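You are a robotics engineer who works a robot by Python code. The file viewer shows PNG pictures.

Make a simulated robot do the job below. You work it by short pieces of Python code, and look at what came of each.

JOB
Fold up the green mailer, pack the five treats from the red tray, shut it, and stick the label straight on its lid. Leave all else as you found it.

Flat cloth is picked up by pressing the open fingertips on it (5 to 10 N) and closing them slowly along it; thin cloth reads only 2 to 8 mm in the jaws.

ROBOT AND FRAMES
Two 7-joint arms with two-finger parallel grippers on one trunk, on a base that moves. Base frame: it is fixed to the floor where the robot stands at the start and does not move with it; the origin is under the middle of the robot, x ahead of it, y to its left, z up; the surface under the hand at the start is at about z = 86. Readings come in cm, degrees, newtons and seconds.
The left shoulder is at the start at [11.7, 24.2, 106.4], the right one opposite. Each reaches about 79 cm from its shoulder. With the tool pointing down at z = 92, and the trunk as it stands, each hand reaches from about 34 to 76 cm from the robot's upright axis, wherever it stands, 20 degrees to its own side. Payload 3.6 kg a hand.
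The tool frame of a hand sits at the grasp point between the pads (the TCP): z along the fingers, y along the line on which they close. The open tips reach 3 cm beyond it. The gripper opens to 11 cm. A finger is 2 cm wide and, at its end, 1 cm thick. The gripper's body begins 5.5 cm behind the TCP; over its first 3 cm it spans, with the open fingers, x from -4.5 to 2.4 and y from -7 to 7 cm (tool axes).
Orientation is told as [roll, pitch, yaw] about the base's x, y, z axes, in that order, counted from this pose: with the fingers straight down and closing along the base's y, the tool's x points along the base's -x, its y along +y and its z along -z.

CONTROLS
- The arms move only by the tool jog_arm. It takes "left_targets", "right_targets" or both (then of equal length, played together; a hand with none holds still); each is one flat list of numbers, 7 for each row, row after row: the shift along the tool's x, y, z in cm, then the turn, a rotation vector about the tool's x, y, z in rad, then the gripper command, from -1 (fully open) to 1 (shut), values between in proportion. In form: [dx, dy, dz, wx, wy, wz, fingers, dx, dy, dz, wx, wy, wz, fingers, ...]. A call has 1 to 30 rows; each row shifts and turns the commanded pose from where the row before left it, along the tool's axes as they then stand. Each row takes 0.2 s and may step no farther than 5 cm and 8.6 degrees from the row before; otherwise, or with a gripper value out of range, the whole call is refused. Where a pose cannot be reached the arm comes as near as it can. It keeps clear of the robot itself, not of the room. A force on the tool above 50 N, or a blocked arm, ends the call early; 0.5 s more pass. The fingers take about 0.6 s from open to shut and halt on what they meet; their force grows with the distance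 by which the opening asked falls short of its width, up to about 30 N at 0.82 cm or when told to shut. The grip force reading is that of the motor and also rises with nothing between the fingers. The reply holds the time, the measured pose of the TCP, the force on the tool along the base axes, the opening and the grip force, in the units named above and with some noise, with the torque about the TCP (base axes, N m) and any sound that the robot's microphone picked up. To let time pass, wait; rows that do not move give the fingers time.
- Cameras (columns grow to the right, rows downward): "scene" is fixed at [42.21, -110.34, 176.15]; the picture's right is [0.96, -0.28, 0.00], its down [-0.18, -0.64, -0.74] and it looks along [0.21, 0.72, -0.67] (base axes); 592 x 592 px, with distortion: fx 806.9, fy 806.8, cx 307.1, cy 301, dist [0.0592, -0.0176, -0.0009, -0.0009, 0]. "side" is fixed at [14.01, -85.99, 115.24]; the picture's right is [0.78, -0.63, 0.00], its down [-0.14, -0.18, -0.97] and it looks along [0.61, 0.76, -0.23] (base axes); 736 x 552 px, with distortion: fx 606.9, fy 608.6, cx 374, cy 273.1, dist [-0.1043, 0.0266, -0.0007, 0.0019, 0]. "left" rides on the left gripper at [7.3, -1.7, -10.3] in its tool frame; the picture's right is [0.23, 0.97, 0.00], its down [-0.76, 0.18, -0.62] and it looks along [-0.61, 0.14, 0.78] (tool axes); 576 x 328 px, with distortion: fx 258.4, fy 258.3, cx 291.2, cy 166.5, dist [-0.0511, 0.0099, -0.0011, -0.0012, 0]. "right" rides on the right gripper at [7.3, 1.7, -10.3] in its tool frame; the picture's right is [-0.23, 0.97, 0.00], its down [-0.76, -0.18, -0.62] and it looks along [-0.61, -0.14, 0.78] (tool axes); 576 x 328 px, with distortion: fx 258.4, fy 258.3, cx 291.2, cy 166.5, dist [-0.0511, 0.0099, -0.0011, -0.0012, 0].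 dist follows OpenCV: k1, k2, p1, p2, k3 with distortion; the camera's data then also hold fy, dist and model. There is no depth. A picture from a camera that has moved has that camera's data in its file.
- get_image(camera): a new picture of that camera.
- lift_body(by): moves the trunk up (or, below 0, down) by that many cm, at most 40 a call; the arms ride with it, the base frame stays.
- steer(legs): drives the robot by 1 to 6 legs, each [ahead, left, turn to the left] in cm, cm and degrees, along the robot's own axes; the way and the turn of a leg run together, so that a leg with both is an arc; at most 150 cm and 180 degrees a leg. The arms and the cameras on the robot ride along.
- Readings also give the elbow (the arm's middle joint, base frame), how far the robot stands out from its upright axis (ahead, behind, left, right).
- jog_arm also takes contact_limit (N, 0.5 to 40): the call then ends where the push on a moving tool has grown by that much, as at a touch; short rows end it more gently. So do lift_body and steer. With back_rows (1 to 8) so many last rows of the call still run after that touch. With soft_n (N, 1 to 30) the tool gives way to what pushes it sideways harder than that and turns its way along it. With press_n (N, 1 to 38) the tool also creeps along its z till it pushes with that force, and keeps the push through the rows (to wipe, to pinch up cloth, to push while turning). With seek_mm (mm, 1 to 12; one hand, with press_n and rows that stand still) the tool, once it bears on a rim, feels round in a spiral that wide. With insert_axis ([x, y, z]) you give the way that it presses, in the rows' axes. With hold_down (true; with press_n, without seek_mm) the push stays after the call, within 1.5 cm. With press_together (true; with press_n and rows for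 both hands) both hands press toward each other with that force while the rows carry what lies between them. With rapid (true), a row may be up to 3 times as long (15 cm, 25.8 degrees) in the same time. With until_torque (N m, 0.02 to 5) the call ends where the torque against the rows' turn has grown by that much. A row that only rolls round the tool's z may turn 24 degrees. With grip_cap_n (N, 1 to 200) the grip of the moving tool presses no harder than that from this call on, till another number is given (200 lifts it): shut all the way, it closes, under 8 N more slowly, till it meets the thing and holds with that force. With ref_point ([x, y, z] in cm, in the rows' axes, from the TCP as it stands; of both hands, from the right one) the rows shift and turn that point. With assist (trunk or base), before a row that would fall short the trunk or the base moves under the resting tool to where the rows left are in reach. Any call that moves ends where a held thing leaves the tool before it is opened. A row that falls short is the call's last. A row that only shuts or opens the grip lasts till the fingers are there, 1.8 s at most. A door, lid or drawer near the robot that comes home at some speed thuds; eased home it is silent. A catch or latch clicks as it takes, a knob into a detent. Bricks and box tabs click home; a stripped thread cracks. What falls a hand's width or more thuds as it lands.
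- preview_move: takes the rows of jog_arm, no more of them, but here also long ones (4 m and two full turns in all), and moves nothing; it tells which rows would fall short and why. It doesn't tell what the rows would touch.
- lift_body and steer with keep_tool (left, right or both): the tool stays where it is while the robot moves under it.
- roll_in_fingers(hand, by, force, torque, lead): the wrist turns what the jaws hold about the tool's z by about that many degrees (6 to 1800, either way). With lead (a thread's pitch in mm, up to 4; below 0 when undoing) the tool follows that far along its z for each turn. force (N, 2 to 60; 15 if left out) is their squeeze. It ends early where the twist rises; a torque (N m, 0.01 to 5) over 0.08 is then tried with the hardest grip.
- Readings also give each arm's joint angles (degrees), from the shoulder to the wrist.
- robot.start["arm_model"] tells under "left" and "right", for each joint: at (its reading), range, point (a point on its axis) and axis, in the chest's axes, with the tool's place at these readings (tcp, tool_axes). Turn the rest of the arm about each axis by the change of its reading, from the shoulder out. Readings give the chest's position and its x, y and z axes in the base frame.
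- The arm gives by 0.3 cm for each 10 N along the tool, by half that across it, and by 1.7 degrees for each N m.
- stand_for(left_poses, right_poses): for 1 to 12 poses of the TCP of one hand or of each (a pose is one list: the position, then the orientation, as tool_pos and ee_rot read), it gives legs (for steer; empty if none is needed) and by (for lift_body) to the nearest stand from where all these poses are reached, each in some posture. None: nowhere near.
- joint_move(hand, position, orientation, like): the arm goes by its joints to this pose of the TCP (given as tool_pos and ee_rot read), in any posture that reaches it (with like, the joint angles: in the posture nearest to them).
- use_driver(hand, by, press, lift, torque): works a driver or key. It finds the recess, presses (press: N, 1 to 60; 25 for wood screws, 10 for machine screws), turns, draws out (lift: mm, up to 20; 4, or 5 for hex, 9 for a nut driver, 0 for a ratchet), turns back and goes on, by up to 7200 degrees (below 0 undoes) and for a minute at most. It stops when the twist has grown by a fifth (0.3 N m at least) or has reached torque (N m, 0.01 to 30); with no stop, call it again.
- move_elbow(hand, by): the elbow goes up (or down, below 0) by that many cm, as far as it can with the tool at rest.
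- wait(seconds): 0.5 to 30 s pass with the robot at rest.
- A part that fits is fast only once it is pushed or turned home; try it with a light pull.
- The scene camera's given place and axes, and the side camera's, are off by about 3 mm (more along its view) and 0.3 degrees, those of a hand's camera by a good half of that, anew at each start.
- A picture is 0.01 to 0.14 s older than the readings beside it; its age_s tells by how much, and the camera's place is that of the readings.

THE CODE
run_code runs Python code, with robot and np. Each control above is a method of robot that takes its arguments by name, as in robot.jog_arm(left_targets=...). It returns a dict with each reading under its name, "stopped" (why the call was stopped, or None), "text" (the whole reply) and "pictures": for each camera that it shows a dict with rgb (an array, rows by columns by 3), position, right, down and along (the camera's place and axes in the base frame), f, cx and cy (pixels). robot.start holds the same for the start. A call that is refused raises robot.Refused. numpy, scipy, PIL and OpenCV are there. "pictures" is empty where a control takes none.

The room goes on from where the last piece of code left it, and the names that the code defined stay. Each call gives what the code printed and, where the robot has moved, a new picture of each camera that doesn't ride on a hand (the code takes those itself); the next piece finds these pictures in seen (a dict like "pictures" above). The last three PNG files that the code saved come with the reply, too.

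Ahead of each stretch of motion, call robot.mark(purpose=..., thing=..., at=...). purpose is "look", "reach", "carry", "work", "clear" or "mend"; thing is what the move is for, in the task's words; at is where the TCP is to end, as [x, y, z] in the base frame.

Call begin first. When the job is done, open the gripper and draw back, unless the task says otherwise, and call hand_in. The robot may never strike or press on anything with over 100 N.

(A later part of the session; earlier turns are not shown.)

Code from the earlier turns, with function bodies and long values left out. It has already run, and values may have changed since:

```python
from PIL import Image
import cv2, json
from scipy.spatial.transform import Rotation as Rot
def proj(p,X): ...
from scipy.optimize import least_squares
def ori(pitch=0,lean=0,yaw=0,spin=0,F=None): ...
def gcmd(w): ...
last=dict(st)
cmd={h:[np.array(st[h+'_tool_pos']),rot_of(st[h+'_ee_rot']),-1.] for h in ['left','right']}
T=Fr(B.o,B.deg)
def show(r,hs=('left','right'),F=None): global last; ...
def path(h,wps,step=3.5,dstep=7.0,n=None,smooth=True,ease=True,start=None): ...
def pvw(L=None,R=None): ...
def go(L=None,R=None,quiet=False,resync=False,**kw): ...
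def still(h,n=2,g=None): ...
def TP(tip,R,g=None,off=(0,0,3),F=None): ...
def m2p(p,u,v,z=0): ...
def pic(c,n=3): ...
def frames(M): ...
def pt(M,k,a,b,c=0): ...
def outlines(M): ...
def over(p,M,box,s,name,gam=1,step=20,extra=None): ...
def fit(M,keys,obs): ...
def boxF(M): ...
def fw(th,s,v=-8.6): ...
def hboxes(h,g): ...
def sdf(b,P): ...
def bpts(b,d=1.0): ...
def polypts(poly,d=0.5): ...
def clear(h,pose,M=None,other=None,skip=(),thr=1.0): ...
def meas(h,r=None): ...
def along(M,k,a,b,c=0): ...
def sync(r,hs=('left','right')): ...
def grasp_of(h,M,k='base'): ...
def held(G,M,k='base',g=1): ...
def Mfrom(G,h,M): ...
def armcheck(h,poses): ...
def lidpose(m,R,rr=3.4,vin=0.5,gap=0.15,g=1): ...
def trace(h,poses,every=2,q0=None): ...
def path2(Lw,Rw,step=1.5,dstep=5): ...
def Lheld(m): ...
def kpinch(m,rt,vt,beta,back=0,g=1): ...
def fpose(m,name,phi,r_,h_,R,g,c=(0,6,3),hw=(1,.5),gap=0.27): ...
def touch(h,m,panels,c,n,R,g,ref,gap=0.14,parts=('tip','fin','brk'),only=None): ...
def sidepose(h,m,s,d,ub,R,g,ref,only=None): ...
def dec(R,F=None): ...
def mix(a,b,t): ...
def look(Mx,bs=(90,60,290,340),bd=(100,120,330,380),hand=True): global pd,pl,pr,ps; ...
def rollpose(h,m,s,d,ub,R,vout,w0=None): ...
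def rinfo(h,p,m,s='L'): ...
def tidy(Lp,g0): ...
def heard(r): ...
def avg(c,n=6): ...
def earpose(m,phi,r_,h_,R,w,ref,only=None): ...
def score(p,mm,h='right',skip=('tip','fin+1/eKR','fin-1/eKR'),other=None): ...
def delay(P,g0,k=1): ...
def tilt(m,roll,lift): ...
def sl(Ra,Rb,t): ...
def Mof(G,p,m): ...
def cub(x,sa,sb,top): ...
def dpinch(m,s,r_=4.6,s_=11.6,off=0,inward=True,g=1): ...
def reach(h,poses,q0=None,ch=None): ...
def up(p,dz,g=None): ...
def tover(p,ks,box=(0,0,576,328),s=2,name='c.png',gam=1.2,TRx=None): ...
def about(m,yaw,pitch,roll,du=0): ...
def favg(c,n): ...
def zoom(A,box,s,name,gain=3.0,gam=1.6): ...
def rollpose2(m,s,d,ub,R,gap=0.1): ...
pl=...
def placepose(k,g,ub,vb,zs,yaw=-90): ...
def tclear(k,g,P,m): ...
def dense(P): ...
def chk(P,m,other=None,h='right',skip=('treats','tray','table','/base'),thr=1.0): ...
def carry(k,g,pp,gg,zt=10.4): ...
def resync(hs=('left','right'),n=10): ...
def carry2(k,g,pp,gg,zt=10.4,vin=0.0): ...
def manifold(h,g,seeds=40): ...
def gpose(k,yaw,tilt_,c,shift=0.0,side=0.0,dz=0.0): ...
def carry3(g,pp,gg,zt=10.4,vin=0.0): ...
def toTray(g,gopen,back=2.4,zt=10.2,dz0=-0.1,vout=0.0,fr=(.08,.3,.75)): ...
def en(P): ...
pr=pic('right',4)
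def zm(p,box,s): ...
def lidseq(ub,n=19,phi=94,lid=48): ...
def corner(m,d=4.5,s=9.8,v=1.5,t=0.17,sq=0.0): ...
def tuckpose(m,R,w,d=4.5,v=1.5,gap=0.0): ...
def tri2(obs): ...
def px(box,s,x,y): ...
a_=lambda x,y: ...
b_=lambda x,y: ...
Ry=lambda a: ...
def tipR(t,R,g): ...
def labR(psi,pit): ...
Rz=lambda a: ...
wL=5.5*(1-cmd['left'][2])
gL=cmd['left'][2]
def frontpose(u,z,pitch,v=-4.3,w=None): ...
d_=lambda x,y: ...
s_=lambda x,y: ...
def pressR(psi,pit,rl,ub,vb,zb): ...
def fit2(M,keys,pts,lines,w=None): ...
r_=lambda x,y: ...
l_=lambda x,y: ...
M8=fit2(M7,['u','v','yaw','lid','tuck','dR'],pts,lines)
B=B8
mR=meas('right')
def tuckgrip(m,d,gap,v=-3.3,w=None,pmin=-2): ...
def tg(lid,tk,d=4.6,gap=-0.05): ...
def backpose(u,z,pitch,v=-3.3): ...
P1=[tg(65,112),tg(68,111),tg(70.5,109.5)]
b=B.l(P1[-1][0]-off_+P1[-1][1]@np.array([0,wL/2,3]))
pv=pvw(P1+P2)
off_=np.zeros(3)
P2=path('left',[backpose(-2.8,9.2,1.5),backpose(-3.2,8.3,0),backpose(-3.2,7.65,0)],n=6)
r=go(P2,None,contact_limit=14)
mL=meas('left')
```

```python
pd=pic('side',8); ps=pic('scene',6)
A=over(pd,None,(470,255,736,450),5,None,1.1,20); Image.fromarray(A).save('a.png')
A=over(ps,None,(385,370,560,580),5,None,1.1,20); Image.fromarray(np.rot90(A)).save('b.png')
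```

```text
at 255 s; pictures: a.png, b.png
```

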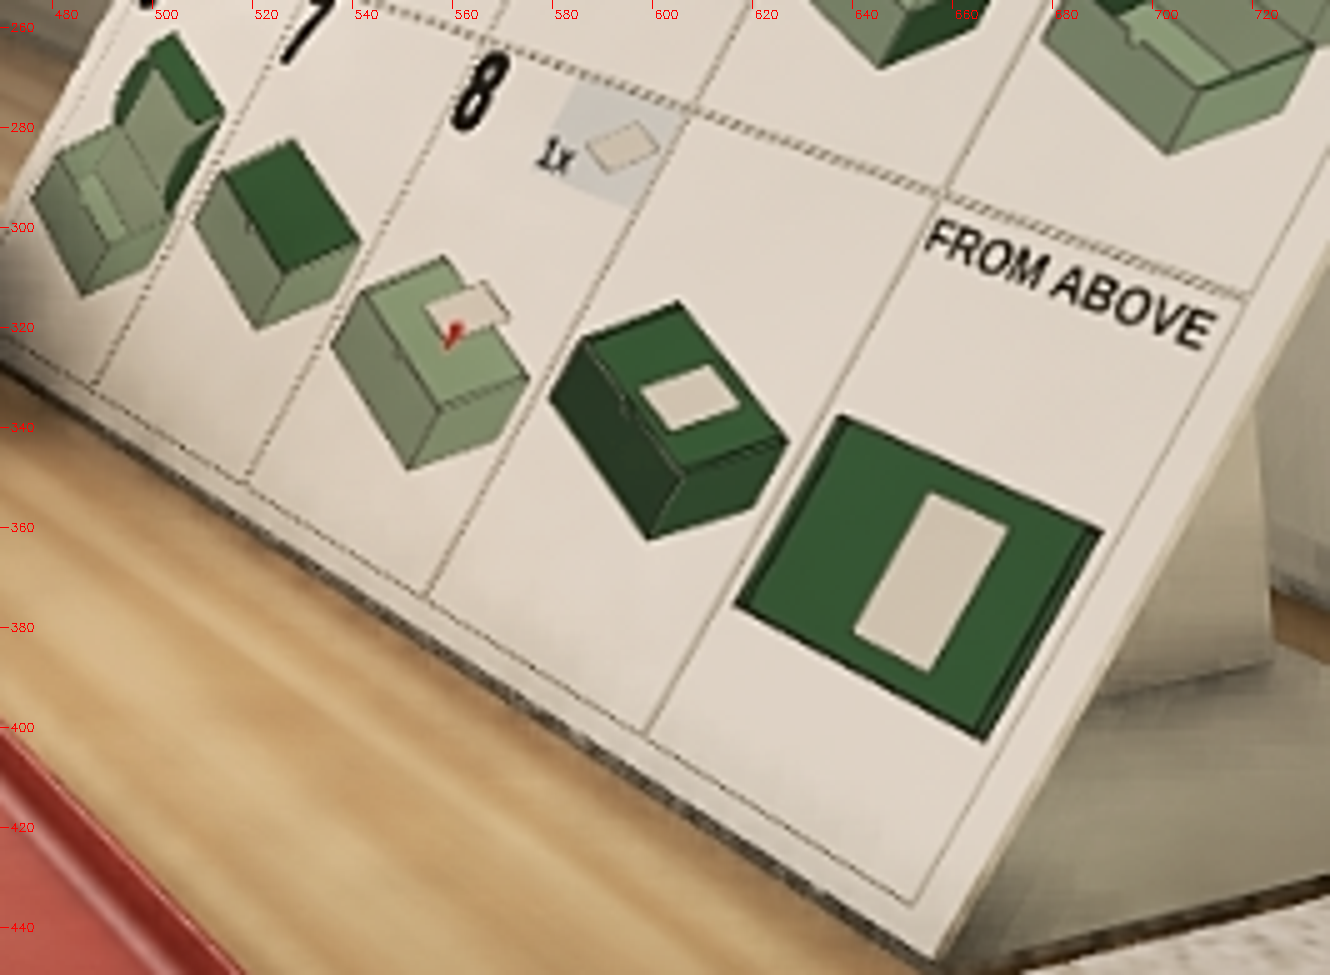

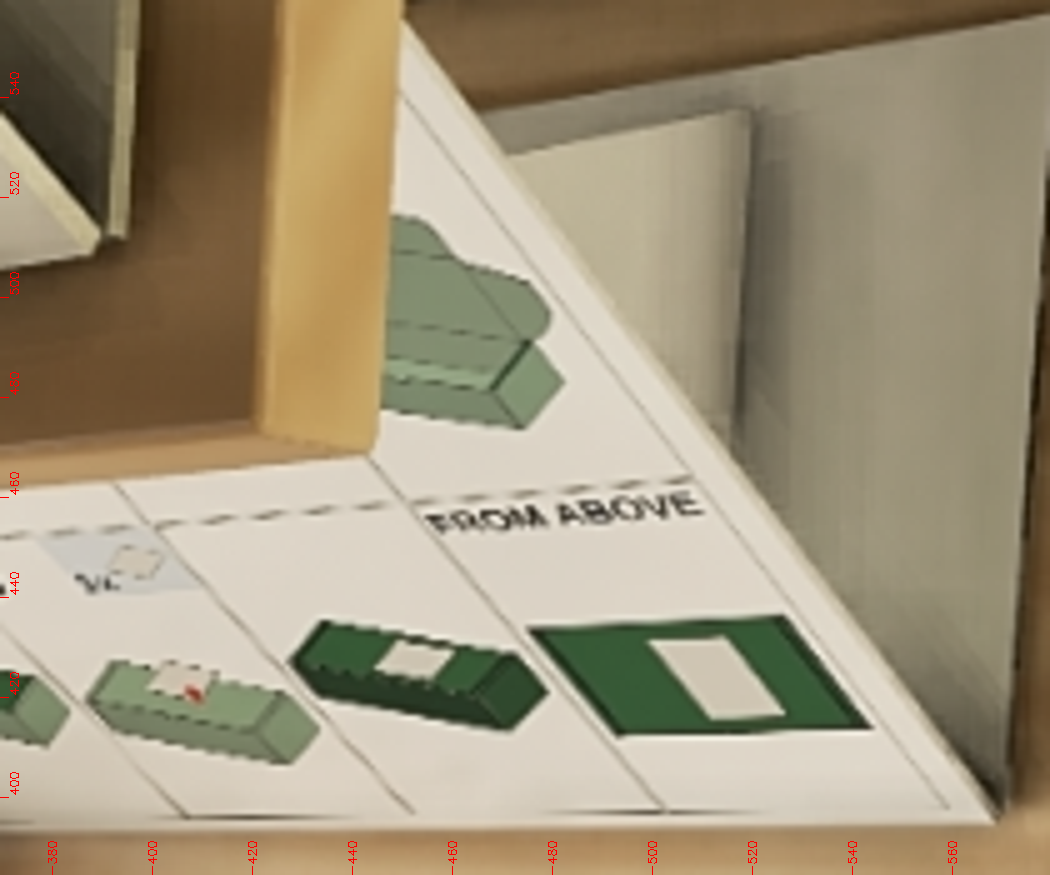

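```python
Hm=cv2.getPerspectiveTransform(np.float32([(841,414),(1104,531),(985,744),(734,604)]),np.float32([(-12.4,8),(12.4,8),(12.4,-8),(-12.4,-8)]))
lc=cv2.perspectiveTransform(np.float32([[(931,491),(1009,528),(930,673),(853,632)]]),Hm)[0]; print(lc.round(2),lc.mean(0))
PSI,PIT=21,7; Rg=labR(PSI,PIT); g22=gcmd(2.2)
gLab=tipR(T.w([10.9,-28.6,7.38]),Rg,g22); preLab=(gLab[0]-3.2*Rg[:,2],Rg,g22)
c=tuple(cmd['right']); t0=T.l(c[0]+3*c[1][:,2]); print(t0)
W=[tipR(T.w([t0[0],t0[1]-1.0,t0[2]+0.8]),sl(c[1],Rg,.05),1),tipR(T.w([5.8,-27.0,9.0]),sl(c[1],Rg,.5),g22),preLab]
RP=path('right',W,step=2.2,dstep=3); RP=[(p[0],p[1],1 if i<2 else g22) for i,p in enumerate(RP)]
cl_=tuple(cmd['left']); RH=ori(10,0,0,-90)
LP=path('left',[up(cl_,2.5),TP([-2,-2.4,13.6],sl(cl_[1],RH,.6),gcmd(3)),TP([2.2,-1.9,14.2],RH,1)],n=8); LP=delay(LP,gL)
LP[-1]=(LP[-1][0],LP[-1][1],1)
M9=M8|dict(lid=90,tuck=92,u=4.05); RP2=still('right',2)+RP
print(len(RP2),pvw(LP,RP2+[gLab]))
print(chk(RP[1:]+[gLab],M9,LP[-1],skip=('treats','label'),thr=1.5),armcheck('right',RP+[gLab]))
print([round(5.5*(1-p[2]),1) for p in LP])
```

```text
[[-1.67  5.62]
 [ 5.67  5.56]
 [ 5.82 -5.62]
 [-1.58 -5.66]] [ 2.06 -0.03]
[  4.83 -21.12   8.95]
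8 every row is in reach
{'body/tray': 0.8, 'tip-1/disp': 0.9, 'tip+1/disp': 1.2} right elbow [ -4. -57.  30.]..[ -3. -52.  33.] clear (4.0, 'table') ikerr 0.000 q [ 130.   26. -141.  128.   36. -107. -102.]
[7.6, 7.6, 7.6, 5.9, 4.5, 3.0, 1.7, 0.0]
at 255 s; pictures: scene, side
```

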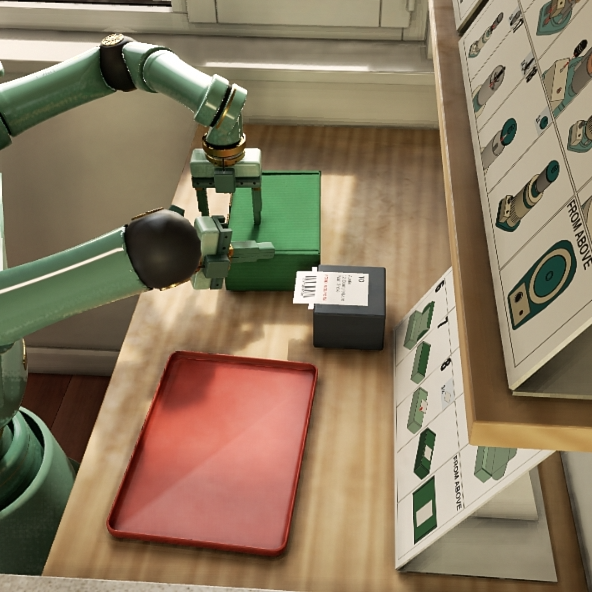

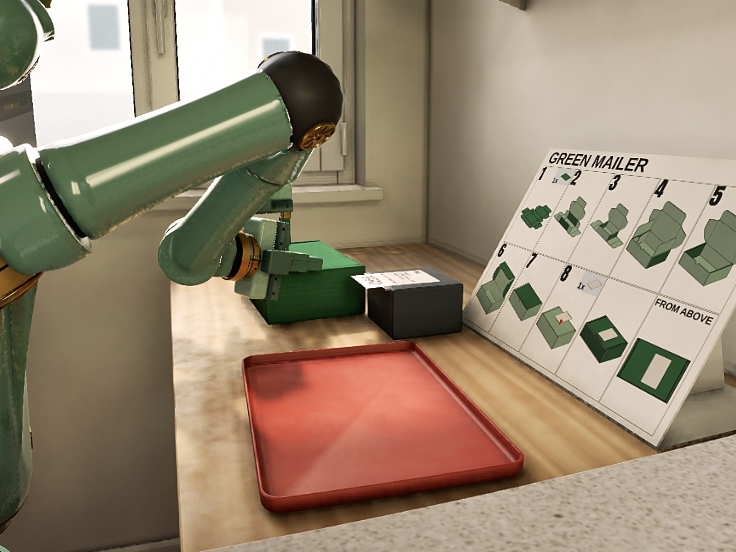

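```python
robot.mark(purpose='reach',thing='label',at=[float(x) for x in gLab[0]])
r=go(LP,RP2)
def labout(c=(14.85,-28.23,7.47),yaw=0,F=None):
    F=F or T; Q=Ry(yaw); return np.array([F.w(np.array(c)+Q@np.array([a*5.71,b*3.82,0])) for a,b in((-1,-1),(1,-1),(1,1),(-1,1))])
look(M9,bs=(190,130,400,370),bd=(210,190,480,360),hand=False)
Image.fromarray(np.vstack([over(pl,M9,(0,0,576,328),1.7,None,1.2),over(pr,None,(0,0,576,328),1.7,None,1.4,extra={'l':labout()})])).save('c.png')
```

```text
t 257.4 stopped: None
  left tcp [ 1.55 -1.9  17.04] tip [ 2.07 -1.9  14.09] err [-0.13 -0.   -0.11] 0.0deg F [-0.92 -1.11 -0.1 ] M [-0.01 -0.03 -0.01] open 0.0 23.8 elb [-22.   3.  28.] q [ 120.    9.  -83.   63.  132. -120.  -11.]
  right tcp [  0.01 -22.12   8.01] tip [  2.85 -21.24   7.62] err [ 0.14  0.09 -0.03] 0.5deg F [-0.74 -0.32  0.7 ] M [-0.02  0.    0.01] open 2.19 0.1 elb [ -2. -61.  25.] q [ 119.   36. -127.  135.   34. -115. -113.]
  | left joints allow a turn about the tool's z of: [180.0, -210.0]
  | right joints allow a turn about the tool's z of: [360.0, -80.0]
  | stops so far: 2, the hardest at 53 N
at 257 s; pictures: scene, side, c.png
```

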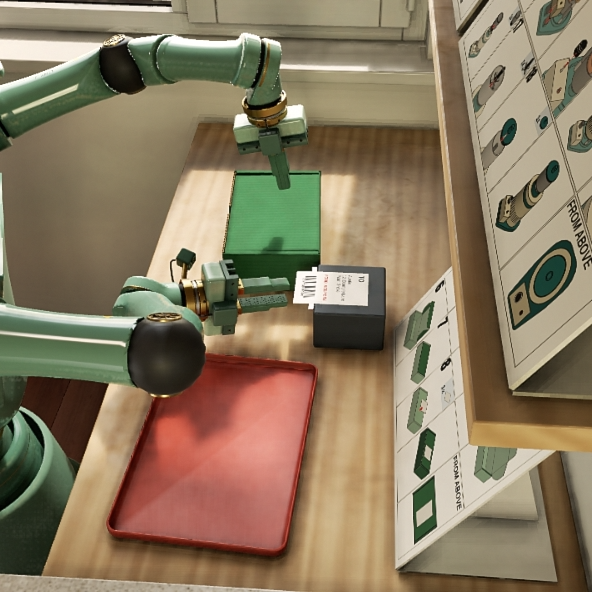

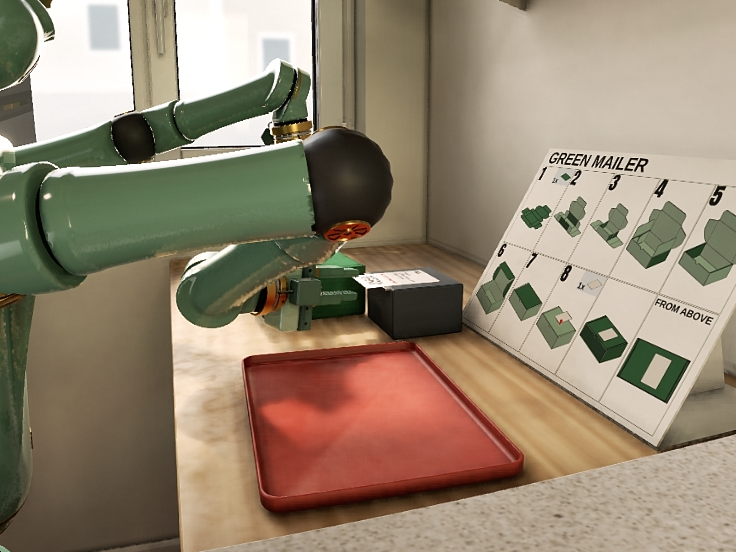

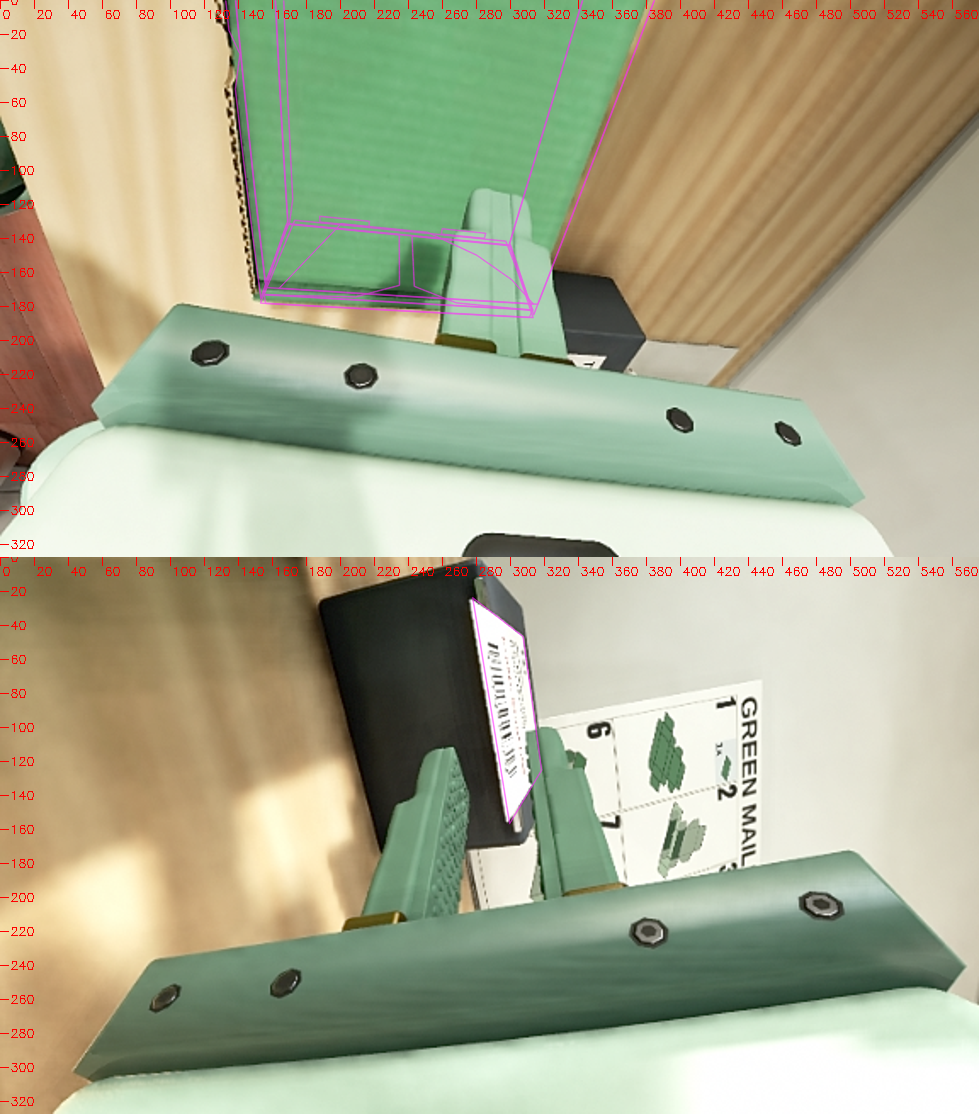

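```python
gL2=tipR(T.w([10.78,-28.65,7.38]),Rg,g22)
P=path('right',[gL2],n=3)+[gL2,(gL2[0],gL2[1],1)]
r=go(None,P)
GLab=meas('right'); print('tip',T.l(GLab[0]+3*GLab[1][:,2]))
prG=pic('right',3); psG=pic('scene',3)
if not r['stopped']:
    PL1=path('right',[(gL2[0]+T.R@np.array([-0.3,0,1.5]),Rg,1),(gL2[0]+T.R@np.array([-1.2,0.3,4.2]),Rg,1)],n=4)
    robot.mark(purpose='carry',thing='label',at=[float(x) for x in B.w([-6.5,-3.2,9.6])])
    r=go(None,PL1,contact_limit=8); cmd['right'][2]=1
look(None,bs=(190,130,400,370),bd=(210,190,480,360),hand=False)
Image.fromarray(np.vstack([over(prG,None,(0,0,576,328),1.7,None,1.2),over(pr,None,(0,0,576,328),1.7,None,1.4)])).save('c.png')
```

```text
t 259.1 stopped: None
  right tcp [  2.95 -21.23   8.01] tip [  5.8  -20.35   7.67] err [0.18 0.09 0.36] 0.7deg F [ 0.36 -0.52  7.4 ] M [ 0.48 -0.4  -0.28] open 0.03 30.3 elb [ -3. -60.  24.] q [ 117.   36. -125.  128.   30. -107. -118.]
  | right joints allow a turn about the tool's z of: [360.0, -70.0]
  | stops so far: 2, the hardest at 53 N
tip [ 10.96 -28.56   7.77]
t 261.2 stopped: None
  right tcp [  1.79 -20.89  11.73] tip [  4.63 -20.    11.34] err [ 0.19  0.05 -0.12] 0.5deg F [-0.35  0.83 -0.1 ] M [-0.   -0.03 -0.02] open 0.02 30.1 elb [ -3. -61.  27.] q [ 122.   37. -121.  132.   37. -108. -121.]
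  | right joints allow a turn about the tool's z of: [360.0, -70.0]
  | stops so far: 2, the hardest at 53 N
at 261 s; pictures: scene, side, c.png
```

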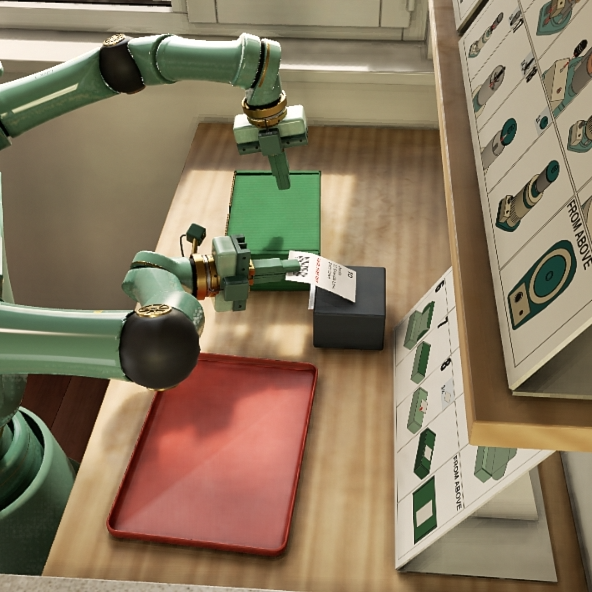

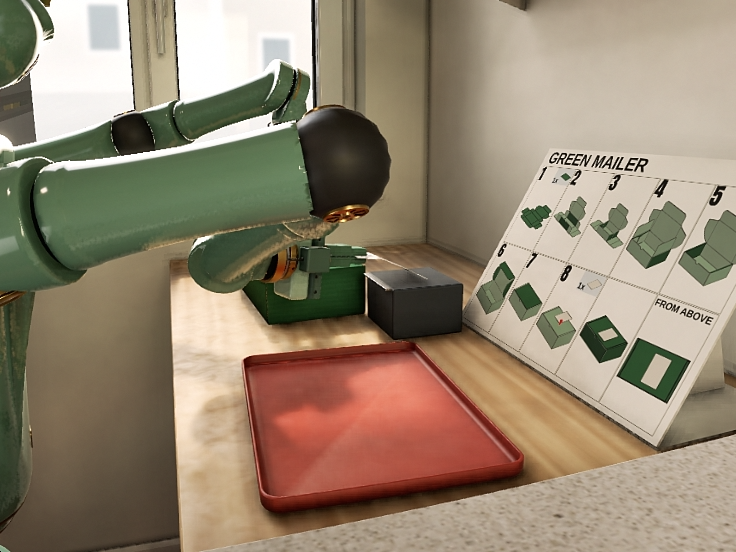

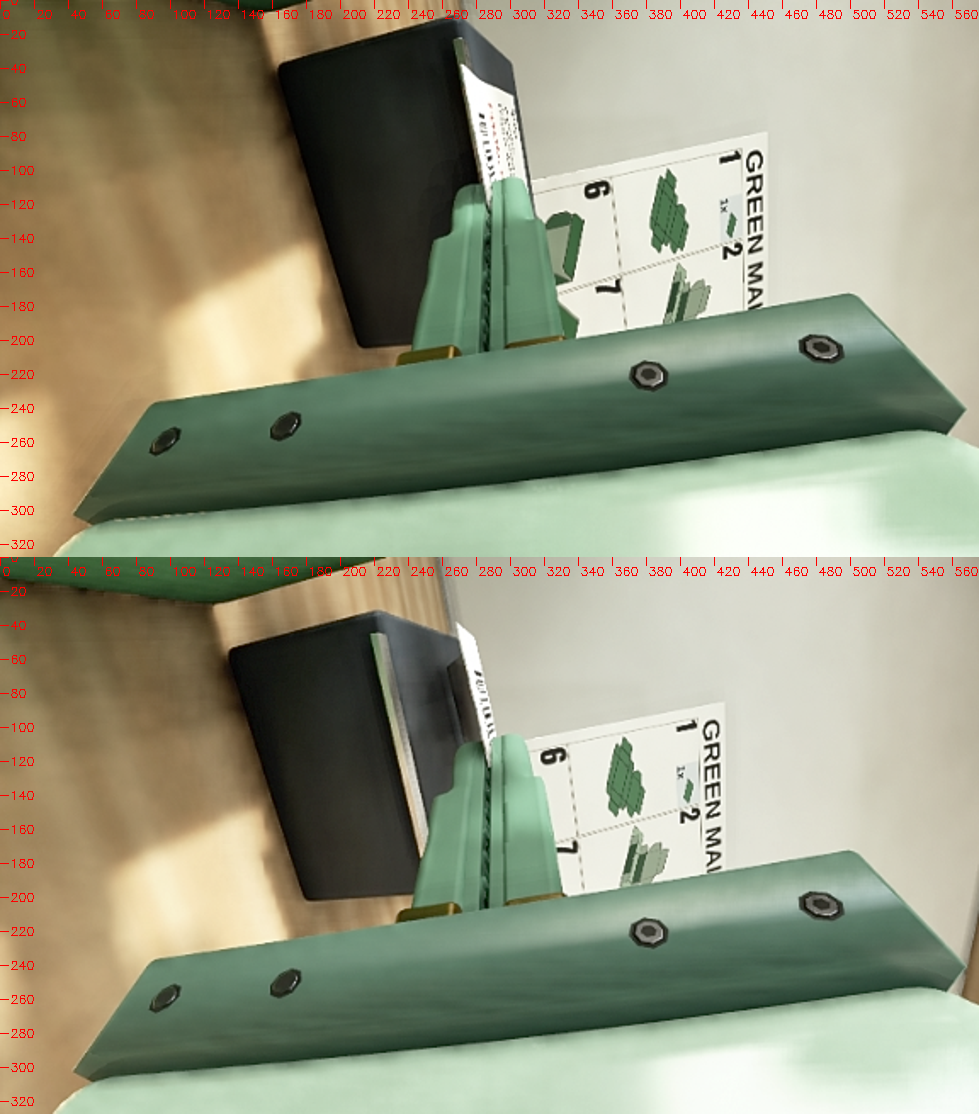

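```python
ps=pic('scene',6); pd=pic('side',6)
C1=over(ps,None,(270,235,395,335),7,None,1.0,10); C2=over(pd,None,(335,225,465,315),7,None,1.3,10)
Hh=max(C1.shape[0],C2.shape[0]); im=np.zeros((Hh,C1.shape[1]+C2.shape[1],3),np.uint8); im[:C1.shape[0],:C1.shape[1]]=C1; im[:C2.shape[0],C1.shape[1]:]=C2; Image.fromarray(im).save('c.png')
pl=pic('left',4); Image.fromarray(over(pl,None,(100,0,420,230),4,None,1.0,10)).save('b.png')
Image.fromarray(over(ps,None,(210,160,335,300),7,None,1.3,10)).save('a.png')
```

```text
at 261 s; pictures: c.png, b.png, a.png
```

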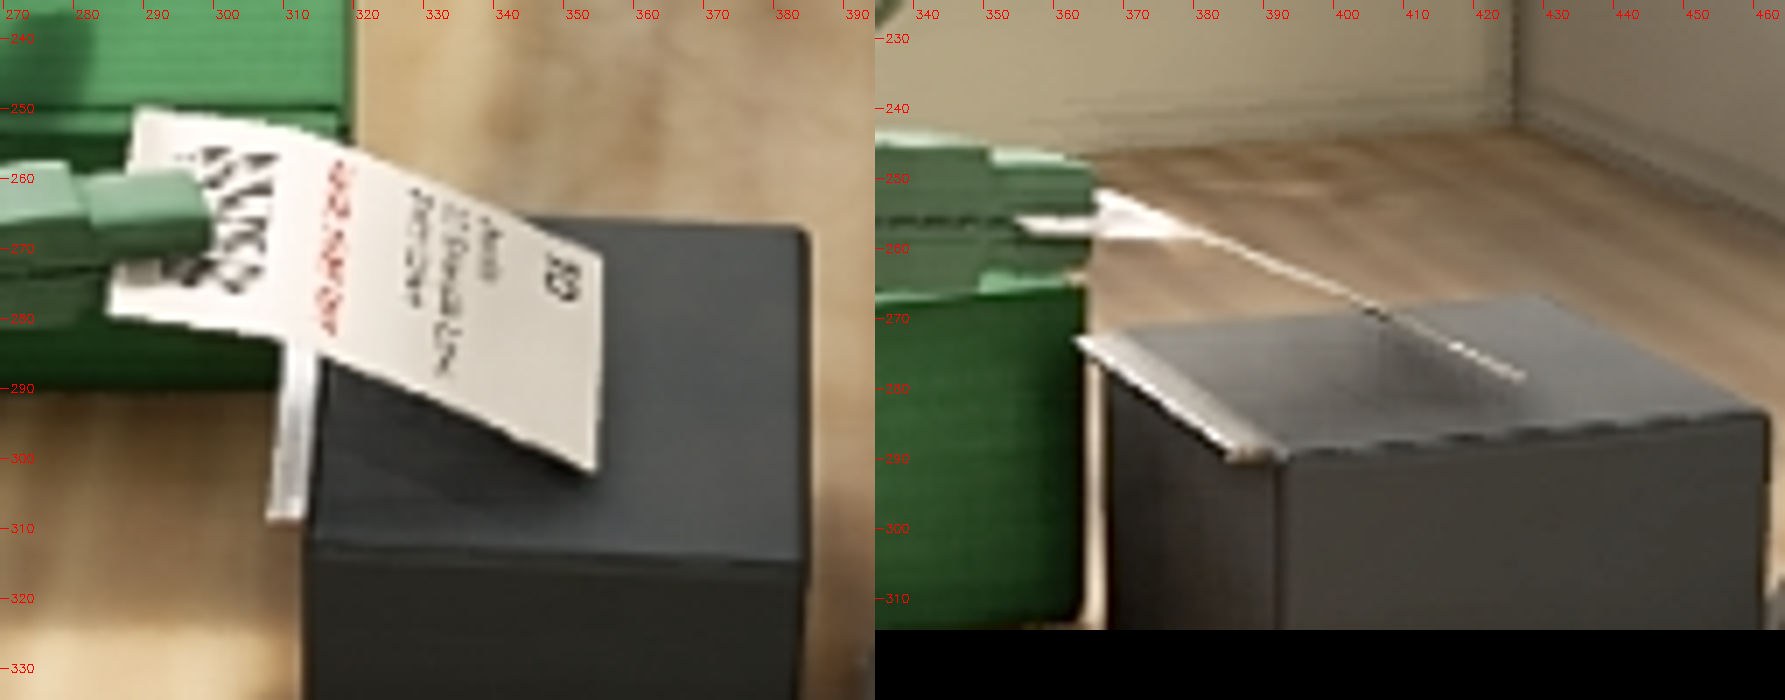

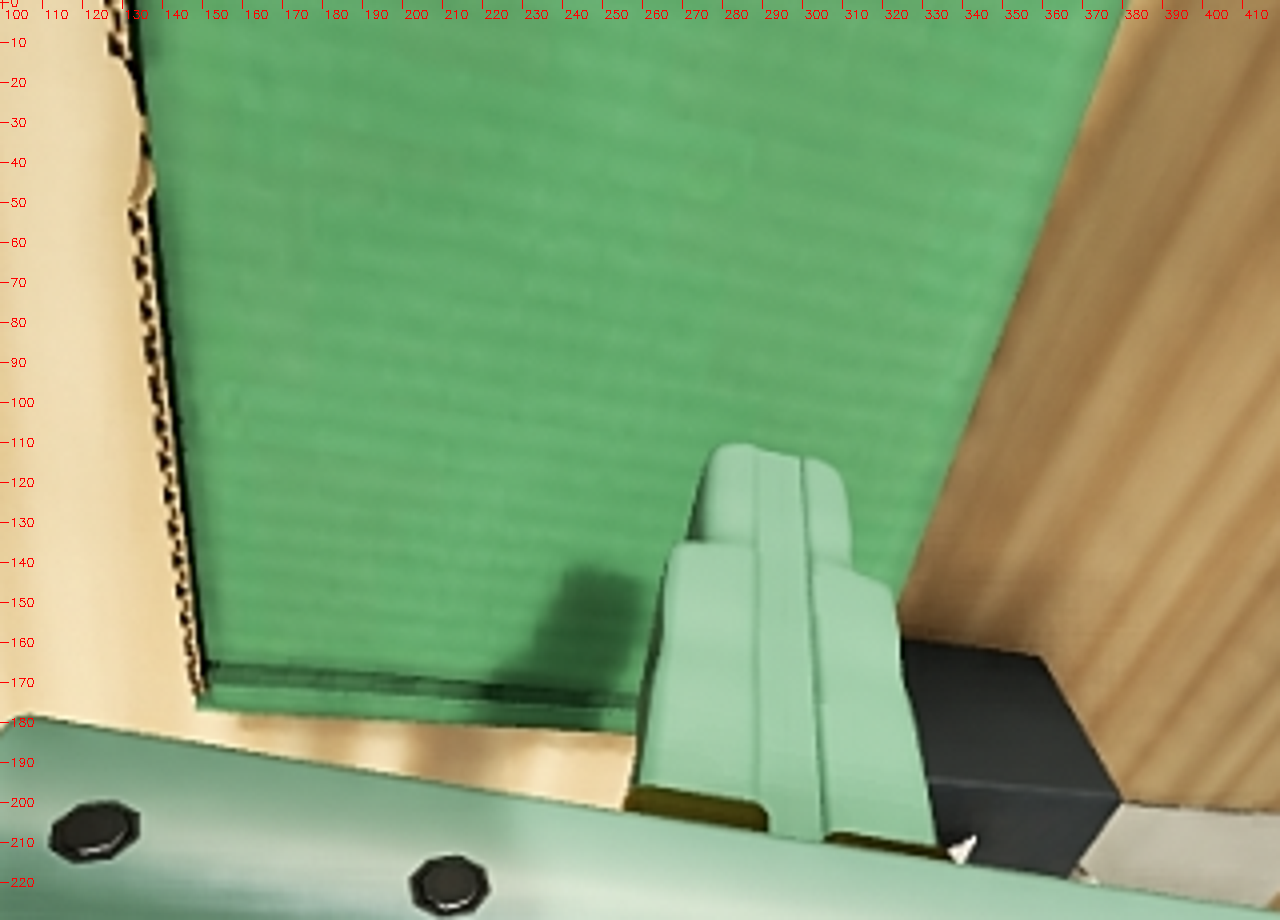

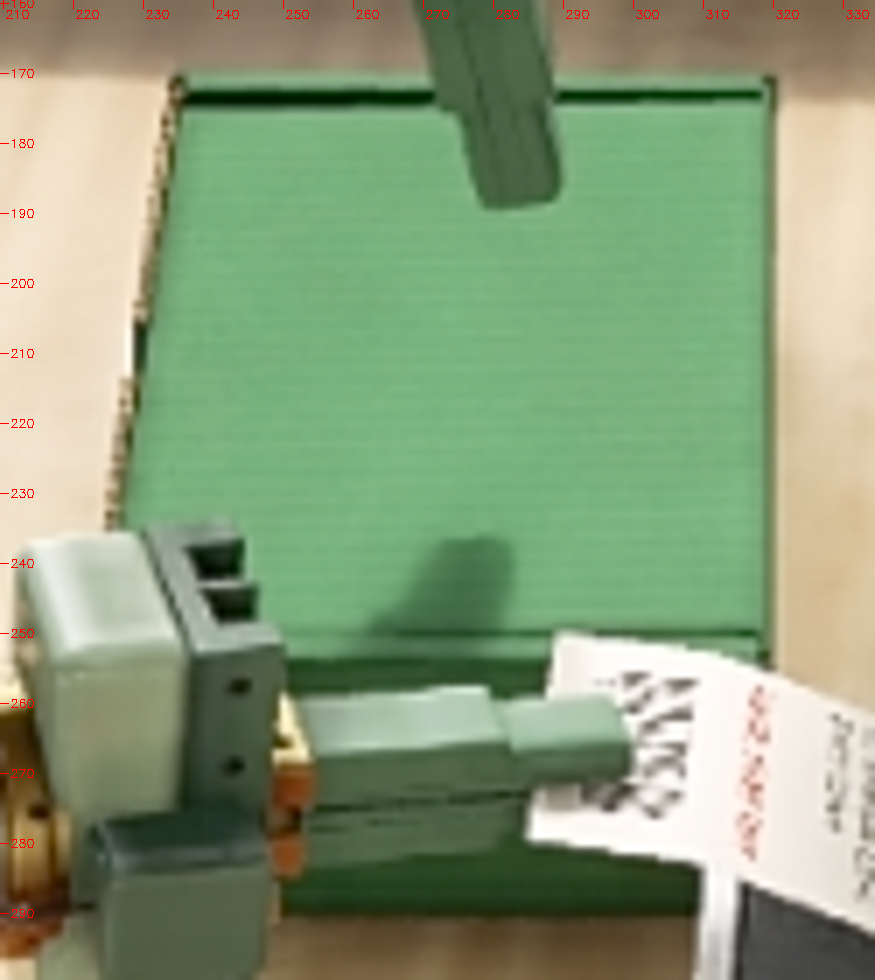

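```python
s_=lambda x,y:np.array(px((270,235),7,x,y)); d_=lambda x,y:np.array(px((335,225),7,x-875,y))
LW,LL=7.64,11.41
def labpts(hp,x):
    """x: (ox,oz,yaw,tab length,droop); label frame in the tool: e=along label, n=left, y=up"""
    p,R=hp[0],hp[1]; a=np.radians(x[2]); e=R@np.array([np.sin(a),0,np.cos(a)]); n=R@np.array([np.cos(a),0,-np.sin(a)]); upv=R[:,1]
    o=p+R@np.array([x[0],0,x[1]]); k=o+e*x[3]; dd=np.radians(x[4]); f=k+(LL-x[3])*(e*np.cos(dd)-upv*np.sin(dd))
    return {'nL':o+n*LW/2,'nR':o-n*LW/2,'kL':k+n*LW/2,'kR':k-n*LW/2,'fL':f+n*LW/2,'fR':f-n*LW/2}
def labfit(hp,obs,x0,free=(0,1,2,3,4)):
    def f(y):
        x=np.array(x0,float); x[list(free)]=y; P=labpts(hp,x); return np.concatenate([(proj(p,P[k])-uv)*w for p,k,uv,w in obs])
    s=least_squares(f,np.array(x0,float)[list(free)]); x=np.array(x0,float); x[list(free)]=s.x; print(x.round(2),np.round(s.fun,1)); return x
mR=meas('right')
obs=[(ps,'nL',s_(136,107),1),(ps,'nR',s_(106,315),1),(ps,'fL',s_(603,257),1),(ps,'fR',s_(598,474),1),(ps,'kR',s_(285,341),.3),(pd,'nR',d_(1020,228),.7),(pd,'fR',d_(1525,379),1),(pd,'kR',d_(1190,237),.3),(pr,'nL',np.array([456/1.7,(622-557)/1.7]),.4)]
XL=labfit(mR,obs,(1,1.5,-21,3.8,20))
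for k,v in labpts(mR,XL).items(): print(k,T.l(v))
l_=lambda x,y:np.array(px((100,0),4,x,y)); s2=lambda x,y:np.array(px((210,160),7,x,y))
pts=[(ps,'base',(7.98,12.4,7.9),s2(776,76)),(ps,'base',(-7.98,12.4,7.9),s2(171,74)),(pl,'base',(-7.95,-12.4,7.85),l_(198,709)),(pl,'base',(-7.85,0,6.75),l_(150,130))]
lines=[(ps,'base',(8,12,7.9),(8,-12,7.9),[s2(776,100),s2(775,620)]),(ps,'base',(-8,12,7.85),(-8,-12,7.85),[s2(166,110),s2(108,520)]),(ps,'base',(-8,-12.4,7.85),(8,-12.4,7.85),[s2(300,660),s2(530,659)]),
(pl,'base',(8,12,7.9),(8,-12,7.9),[l_(1132,0),l_(1015,300),l_(898,600)]),(pl,'base',(-7.85,12,7.8),(-7.85,-12,7.8),[l_(115,20),l_(140,230),l_(170,480),l_(197,690)]),(pl,'base',(-8,-12.4,7.85),(8,-12.4,7.85),[l_(220,711),l_(620,732)])]
M10=fit2(M9,['u','v','yaw'],pts,lines); Ml=fit2(M9,['u','v','yaw'],pts[2:],lines[3:]); Ms=fit2(M9,['u','v','yaw'],pts[:2],lines[:3])
```

```text
[  0.92   1.41 -20.96   3.61  18.05] [-0.2  0.2 -0.3  0.1  0.1  0.6 -0.3 -0.1 -0.6 -0.1  1.3  0.5  0.  -0.4  0.6  0.2 -0.9 -0.4]
nL [  7.95 -24.18  11.46]
nR [  7.97 -31.81  11.83]
kL [ 11.53 -24.18  11.02]
kR [ 11.56 -31.82  11.39]
fL [ 18.6  -24.32   7.73]
fR [ 18.62 -31.95   8.09]
{'u': 3.88, 'v': -8.58, 'yaw': 3.32} res cm [-0.09 -0.08 -0.01 -0.12 -0.07  0.19 -0.02 -0.15 -0.08 -0.11 -0.05 -0.11  0.09  0.03  0.25  0.26  0.27  0.04  0.01  0.    0.   -0.18 -0.22]
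{'u': 3.8, 'v': -8.44, 'yaw': 3.83} res cm [-0.03  0.13 -0.13 -0.27  0.12  0.19  0.27 -0.08 -0.07 -0.02  0.04 -0.11 -0.09]
{'u': 3.98, 'v': -8.71, 'yaw': 3.47} res cm [-0.04 -0.02  0.03 -0.03 -0.02  0.01  0.01 -0.   -0.   -0.05]
at 261 s; pictures: none, as the robot has not moved
```

```python
M10=M9|dict(u=3.9,v=-8.6,yaw=3.6); B10=boxF(M10); B=B10
VL=-2.06; ZL=7.85
def labhand(K,gam,yaw=0.0,x=None,g=1,roll=0.0):
    x=XL if x is None else x; c,s=np.cos(np.radians(gam)),np.sin(np.radians(gam))
    Q=B.R@Ry(yaw)@Rot.from_euler('x',roll,degrees=True).as_matrix(); e=Q@np.array([c,0,-s]); n=Q@np.array([0,1.,0]); upv=Q@np.array([s,0,c]); a=np.radians(x[2])
    R=np.c_[e,n,upv]@np.c_[[np.sin(a),0,np.cos(a)],[np.cos(a),0,-np.sin(a)],[0,1,0]].T
    return (B.w(K)-e*x[3]-R@np.array([x[0],0,x[1]]),R,g)
LM=LL-XL[3]
def Kfor(uf,zf,gam,droop): t=np.radians(gam+droop); return [uf-LM*np.cos(t),VL,zf+LM*np.sin(t)]
Hv=labhand(Kfor(LL/2,ZL+1.2,8,18),8); print({k:B.l(v) for k,v in labpts(Hv,XL).items()})
c=tuple(cmd['right']); th=T.l(Hv[0]+3*Hv[1][:,2]); print(th)
W=[tipR(T.w([6.8,-27.8,13.2]),sl(c[1],Hv[1],.25),1),tipR(T.w([1.8,-22.5,13.6]),sl(c[1],Hv[1],.65),1),tipR(T.w([th[0]+.1,-14.5,13.3]),sl(c[1],Hv[1],.95),1),Hv]
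P=path('right',W,step=2.2)
pv=pvw(None,P); cl=chk(P,M10,meas('left'),skip=('treats','label'),thr=1.5); print(len(P),pv,cl,armcheck('right',P))
print(min(T.l(labpts(p,XL)['fL'])[2] for p in P[1:]))
He=labhand([LL/2-LM,VL,ZL+0.15],35); print(pvw(None,P+path('right',[He],start=P[-1])),clear('right',He,M10,meas('left'),skip=('treats','label'),thr=1.0))
assert pv.startswith('every') and min(list(cl.values())+[9])>0.8
r=go(None,P)
ps=pic('scene',6); pd=pic('side',4); pl=pic('left',4); pr=pic('right',3)
def labo(hp,x): q=labpts(hp,x); return np.array([q[k] for k in('nL','kL','fL','fR','kR','nR')])
ex={'l':labo(meas('right'),XL),'t':labout((0,VL,ZL),0,B)}
Image.fromarray(over(ps,None,(200,150,340,300),6,None,1.1,10,extra=ex)).save('a.png'); Image.fromarray(over(pl,None,(80,0,420,230),3.6,None,1.0,10,extra=ex)).save('b.png'); Image.fromarray(over(pd,None,(230,210,390,330),6,None,1.2,10,extra=ex)).save('c.png')
```

```text
{'nL': array([-4.88,  1.76, 12.97]), 'nR': array([-4.88, -5.88, 12.97]), 'kL': array([-1.31,  1.76, 12.47]), 'kR': array([-1.31, -5.88, 12.47]), 'fL': array([5.7 , 1.76, 9.04]), 'fR': array([ 5.7 , -5.88,  9.04])}
[  0.97 -11.14  12.82]
12 every row is in reach {} right elbow [ -4. -61.  24.]..[ -2. -44.  27.] clear (8.9, 'table') ikerr 0.000 q [ 114.    5. -106.  115.   57. -126. -113.]
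9.143357057618159
every row is in reach {'tip-1/lid': 0.1, 'fin-1/lid': 0.7, 'tip+1/lid': 0.7, 'body/o.body': 1.7}
t 264.0 stopped: None
  right tcp [-5.74 -3.23 13.09] tip [-2.97 -2.15 12.69] err [ 0.12  0.2  -0.02] 0.3deg F [ 0.61 -0.65  0.5 ] M [-0.   -0.02 -0.01] open 0.02 29.7 elb [ -4. -44.  24.] q [ 114.    5. -106.  114.   57. -126. -113.]
  | right joints allow a turn about the tool's z of: [280.0, -80.0]
  | stops so far: 2, the hardest at 53 N
at 264 s; pictures: scene, side, a.png, b.png, c.png
```

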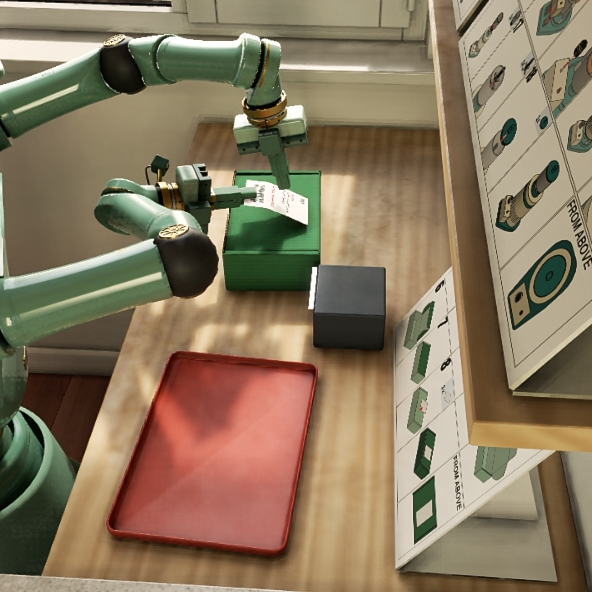

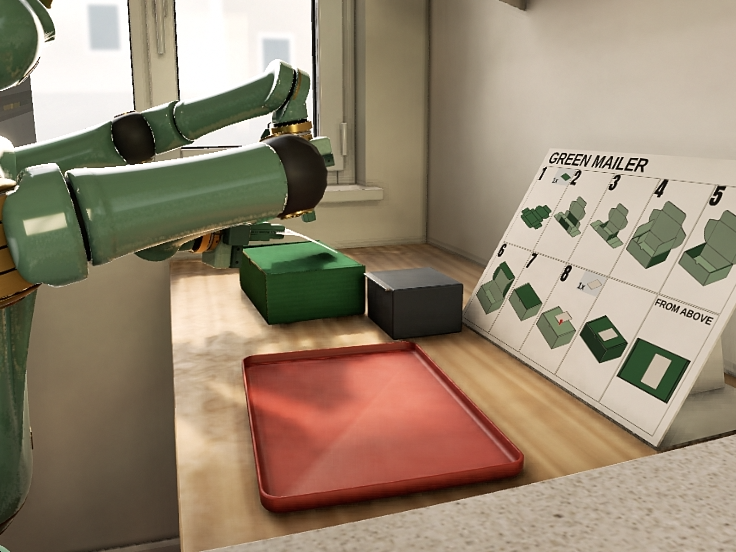

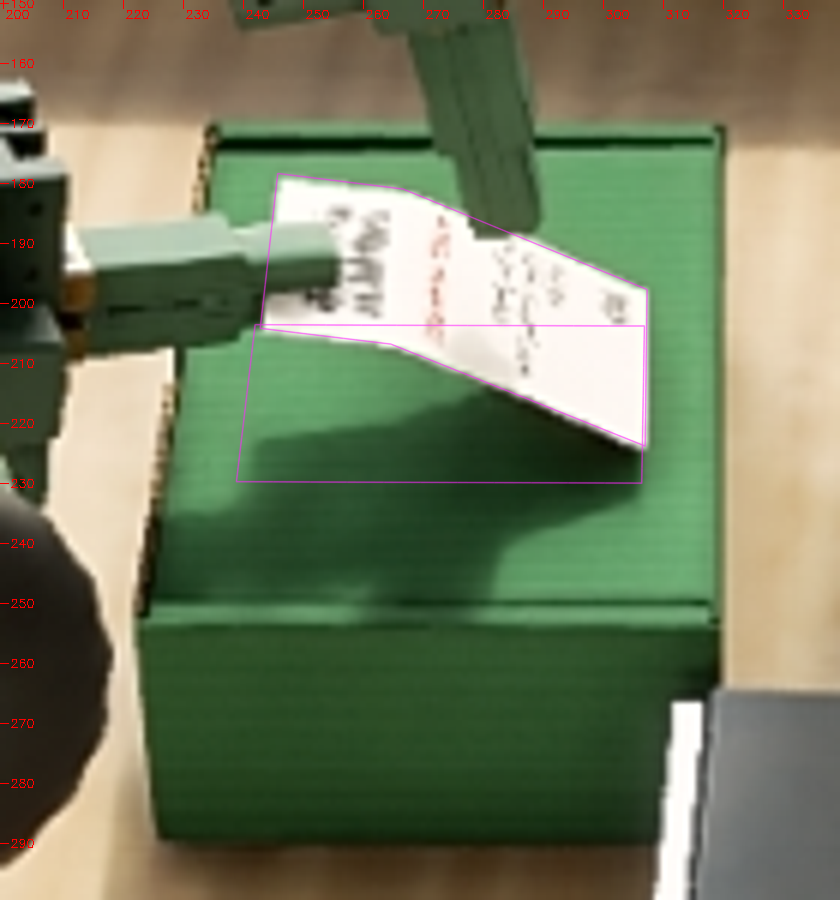

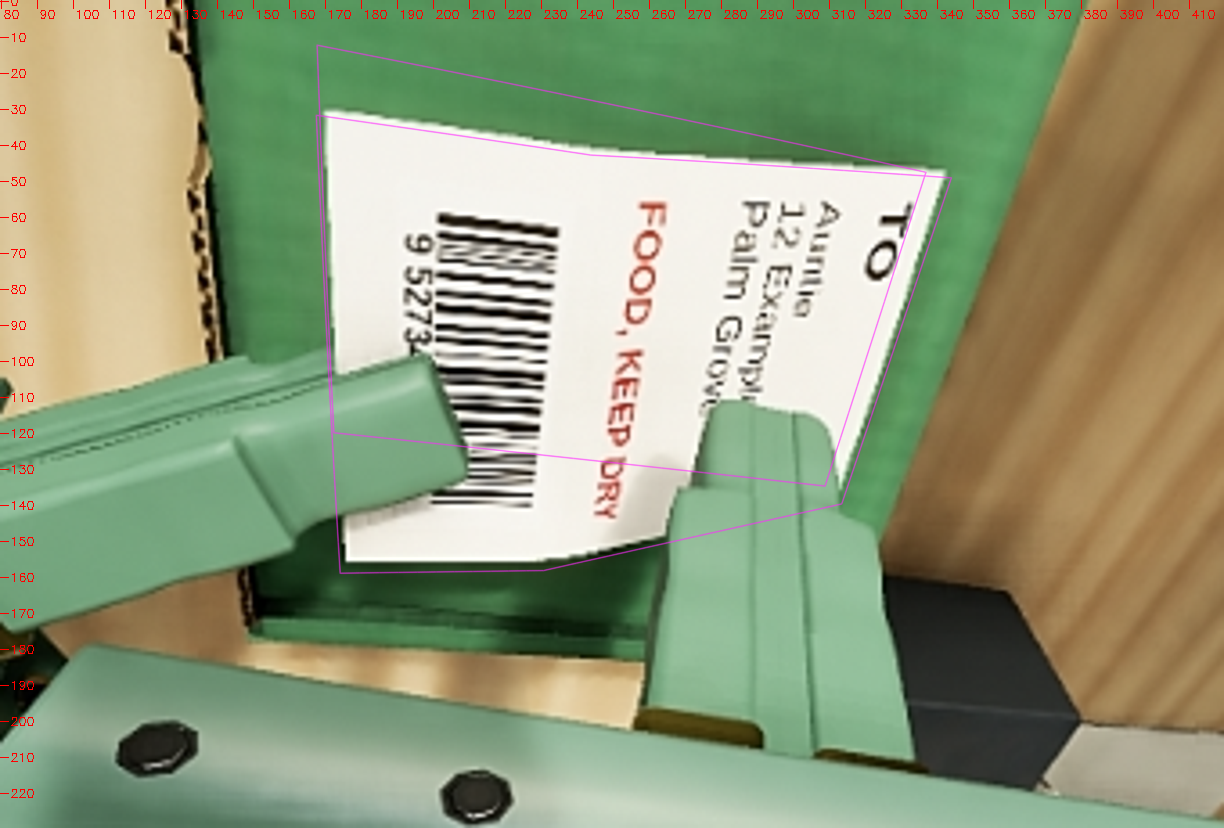

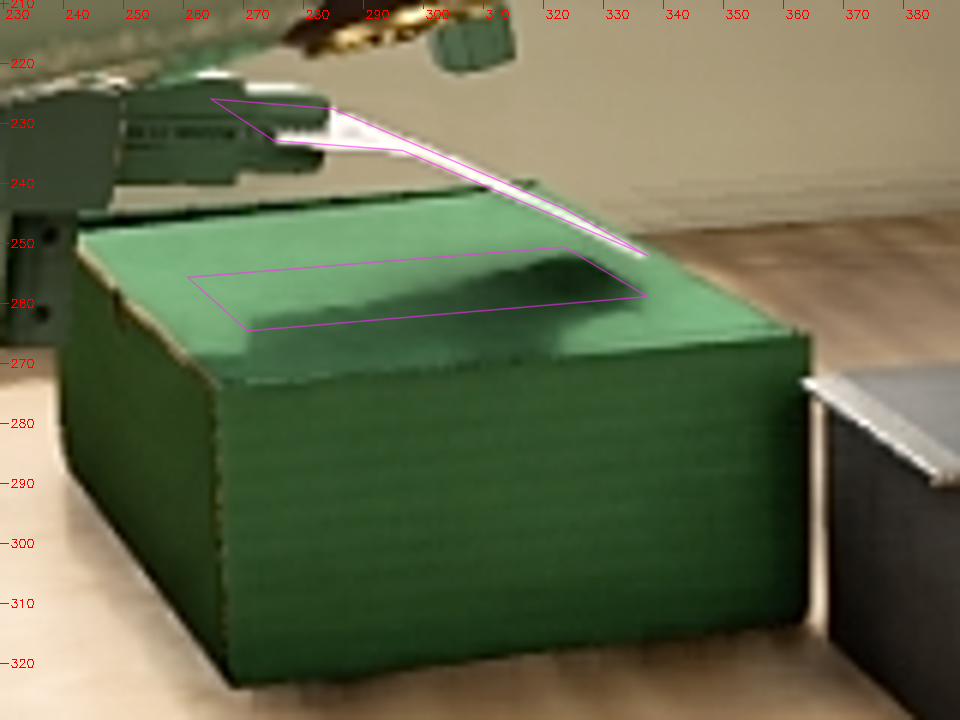

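```python
l_=lambda x,y:np.array(px((80,0),3.6,x,y)); s_=lambda x,y:np.array(px((200,150),6,x,y)); d_=lambda x,y:np.array(px((230,210),6,x,y))
mR=meas('right')
oL=[(pl,'nL',l_(324,110),1),(pl,'fL',l_(945,171),1),(pl,'nR',l_(346,561),1),(pl,'kR',l_(545,561),.4),(pl,'kL',l_(590,146),.4)]
oS=[(ps,'nL',s_(277,175),1),(ps,'nR',s_(261,329),1),(ps,'fL',s_(648,290),1),(ps,'fR',s_(646,451),1),(pd,'fR',d_(646,257),1),(pd,'nR',d_(275,142),.5)]
for nm,o,Mx in (('left cam',oL,Ml),('fixed',oS,Ms),('all',oL+oS,M10)):
    x=labfit(mR,o,XL,free=(0,1,2,4)); q={k:boxF(Mx).l(v) for k,v in labpts(mR,x).items()}
    e=q['fL']+q['fR']-q['nL']-q['nR']; n=q['fL']-q['fR']
    print(nm,'far mid',((q['fL']+q['fR'])/2).round(2),'near mid',((q['nL']+q['nR'])/2).round(2),'yaw',np.degrees(np.arctan2(e[1],e[0])).round(2),np.degrees(np.arctan2(-n[0],n[1])).round(2),'roll',np.degrees(np.arcsin(n[2]/LW)).round(2))
XL2=x
```

```text
[  0.99   1.53 -21.21   3.61  20.27] [ 0.1 -0.8  0.2 -0.4 -0.6  1.9  0.3  0.6  0.9  0.3]
left cam far mid [ 5.83 -1.96  8.69] near mid [-4.59 -1.9  12.94] yaw -0.33 -0.34 roll 0.02
[  0.85   1.41 -20.91   3.61  18.46] [ 0.2 -0.1 -0.   0.1 -0.2  0.3 -0.2 -0.4  0.3  0.1 -0.  -0.1]
fixed far mid [ 5.74 -1.76  8.92] near mid [-4.8  -1.82 12.95] yaw 0.34 0.32 roll 0.07
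[  0.99   1.52 -21.06   3.61  19.65] [-0.3 -0.7  0.9 -0.3 -0.6  2.   0.3  0.6  0.8  0.3  0.6 -0.6  0.3 -0.5 -0.3  0.5 -0.4 -0.2 -0.1  0.8 -0.  -0.2]
all far mid [ 5.78 -1.74  8.77] near mid [-4.68 -1.76 12.94] yaw 0.06 0.04 roll 0.04
at 264 s; pictures: none, as the robot has not moved
```

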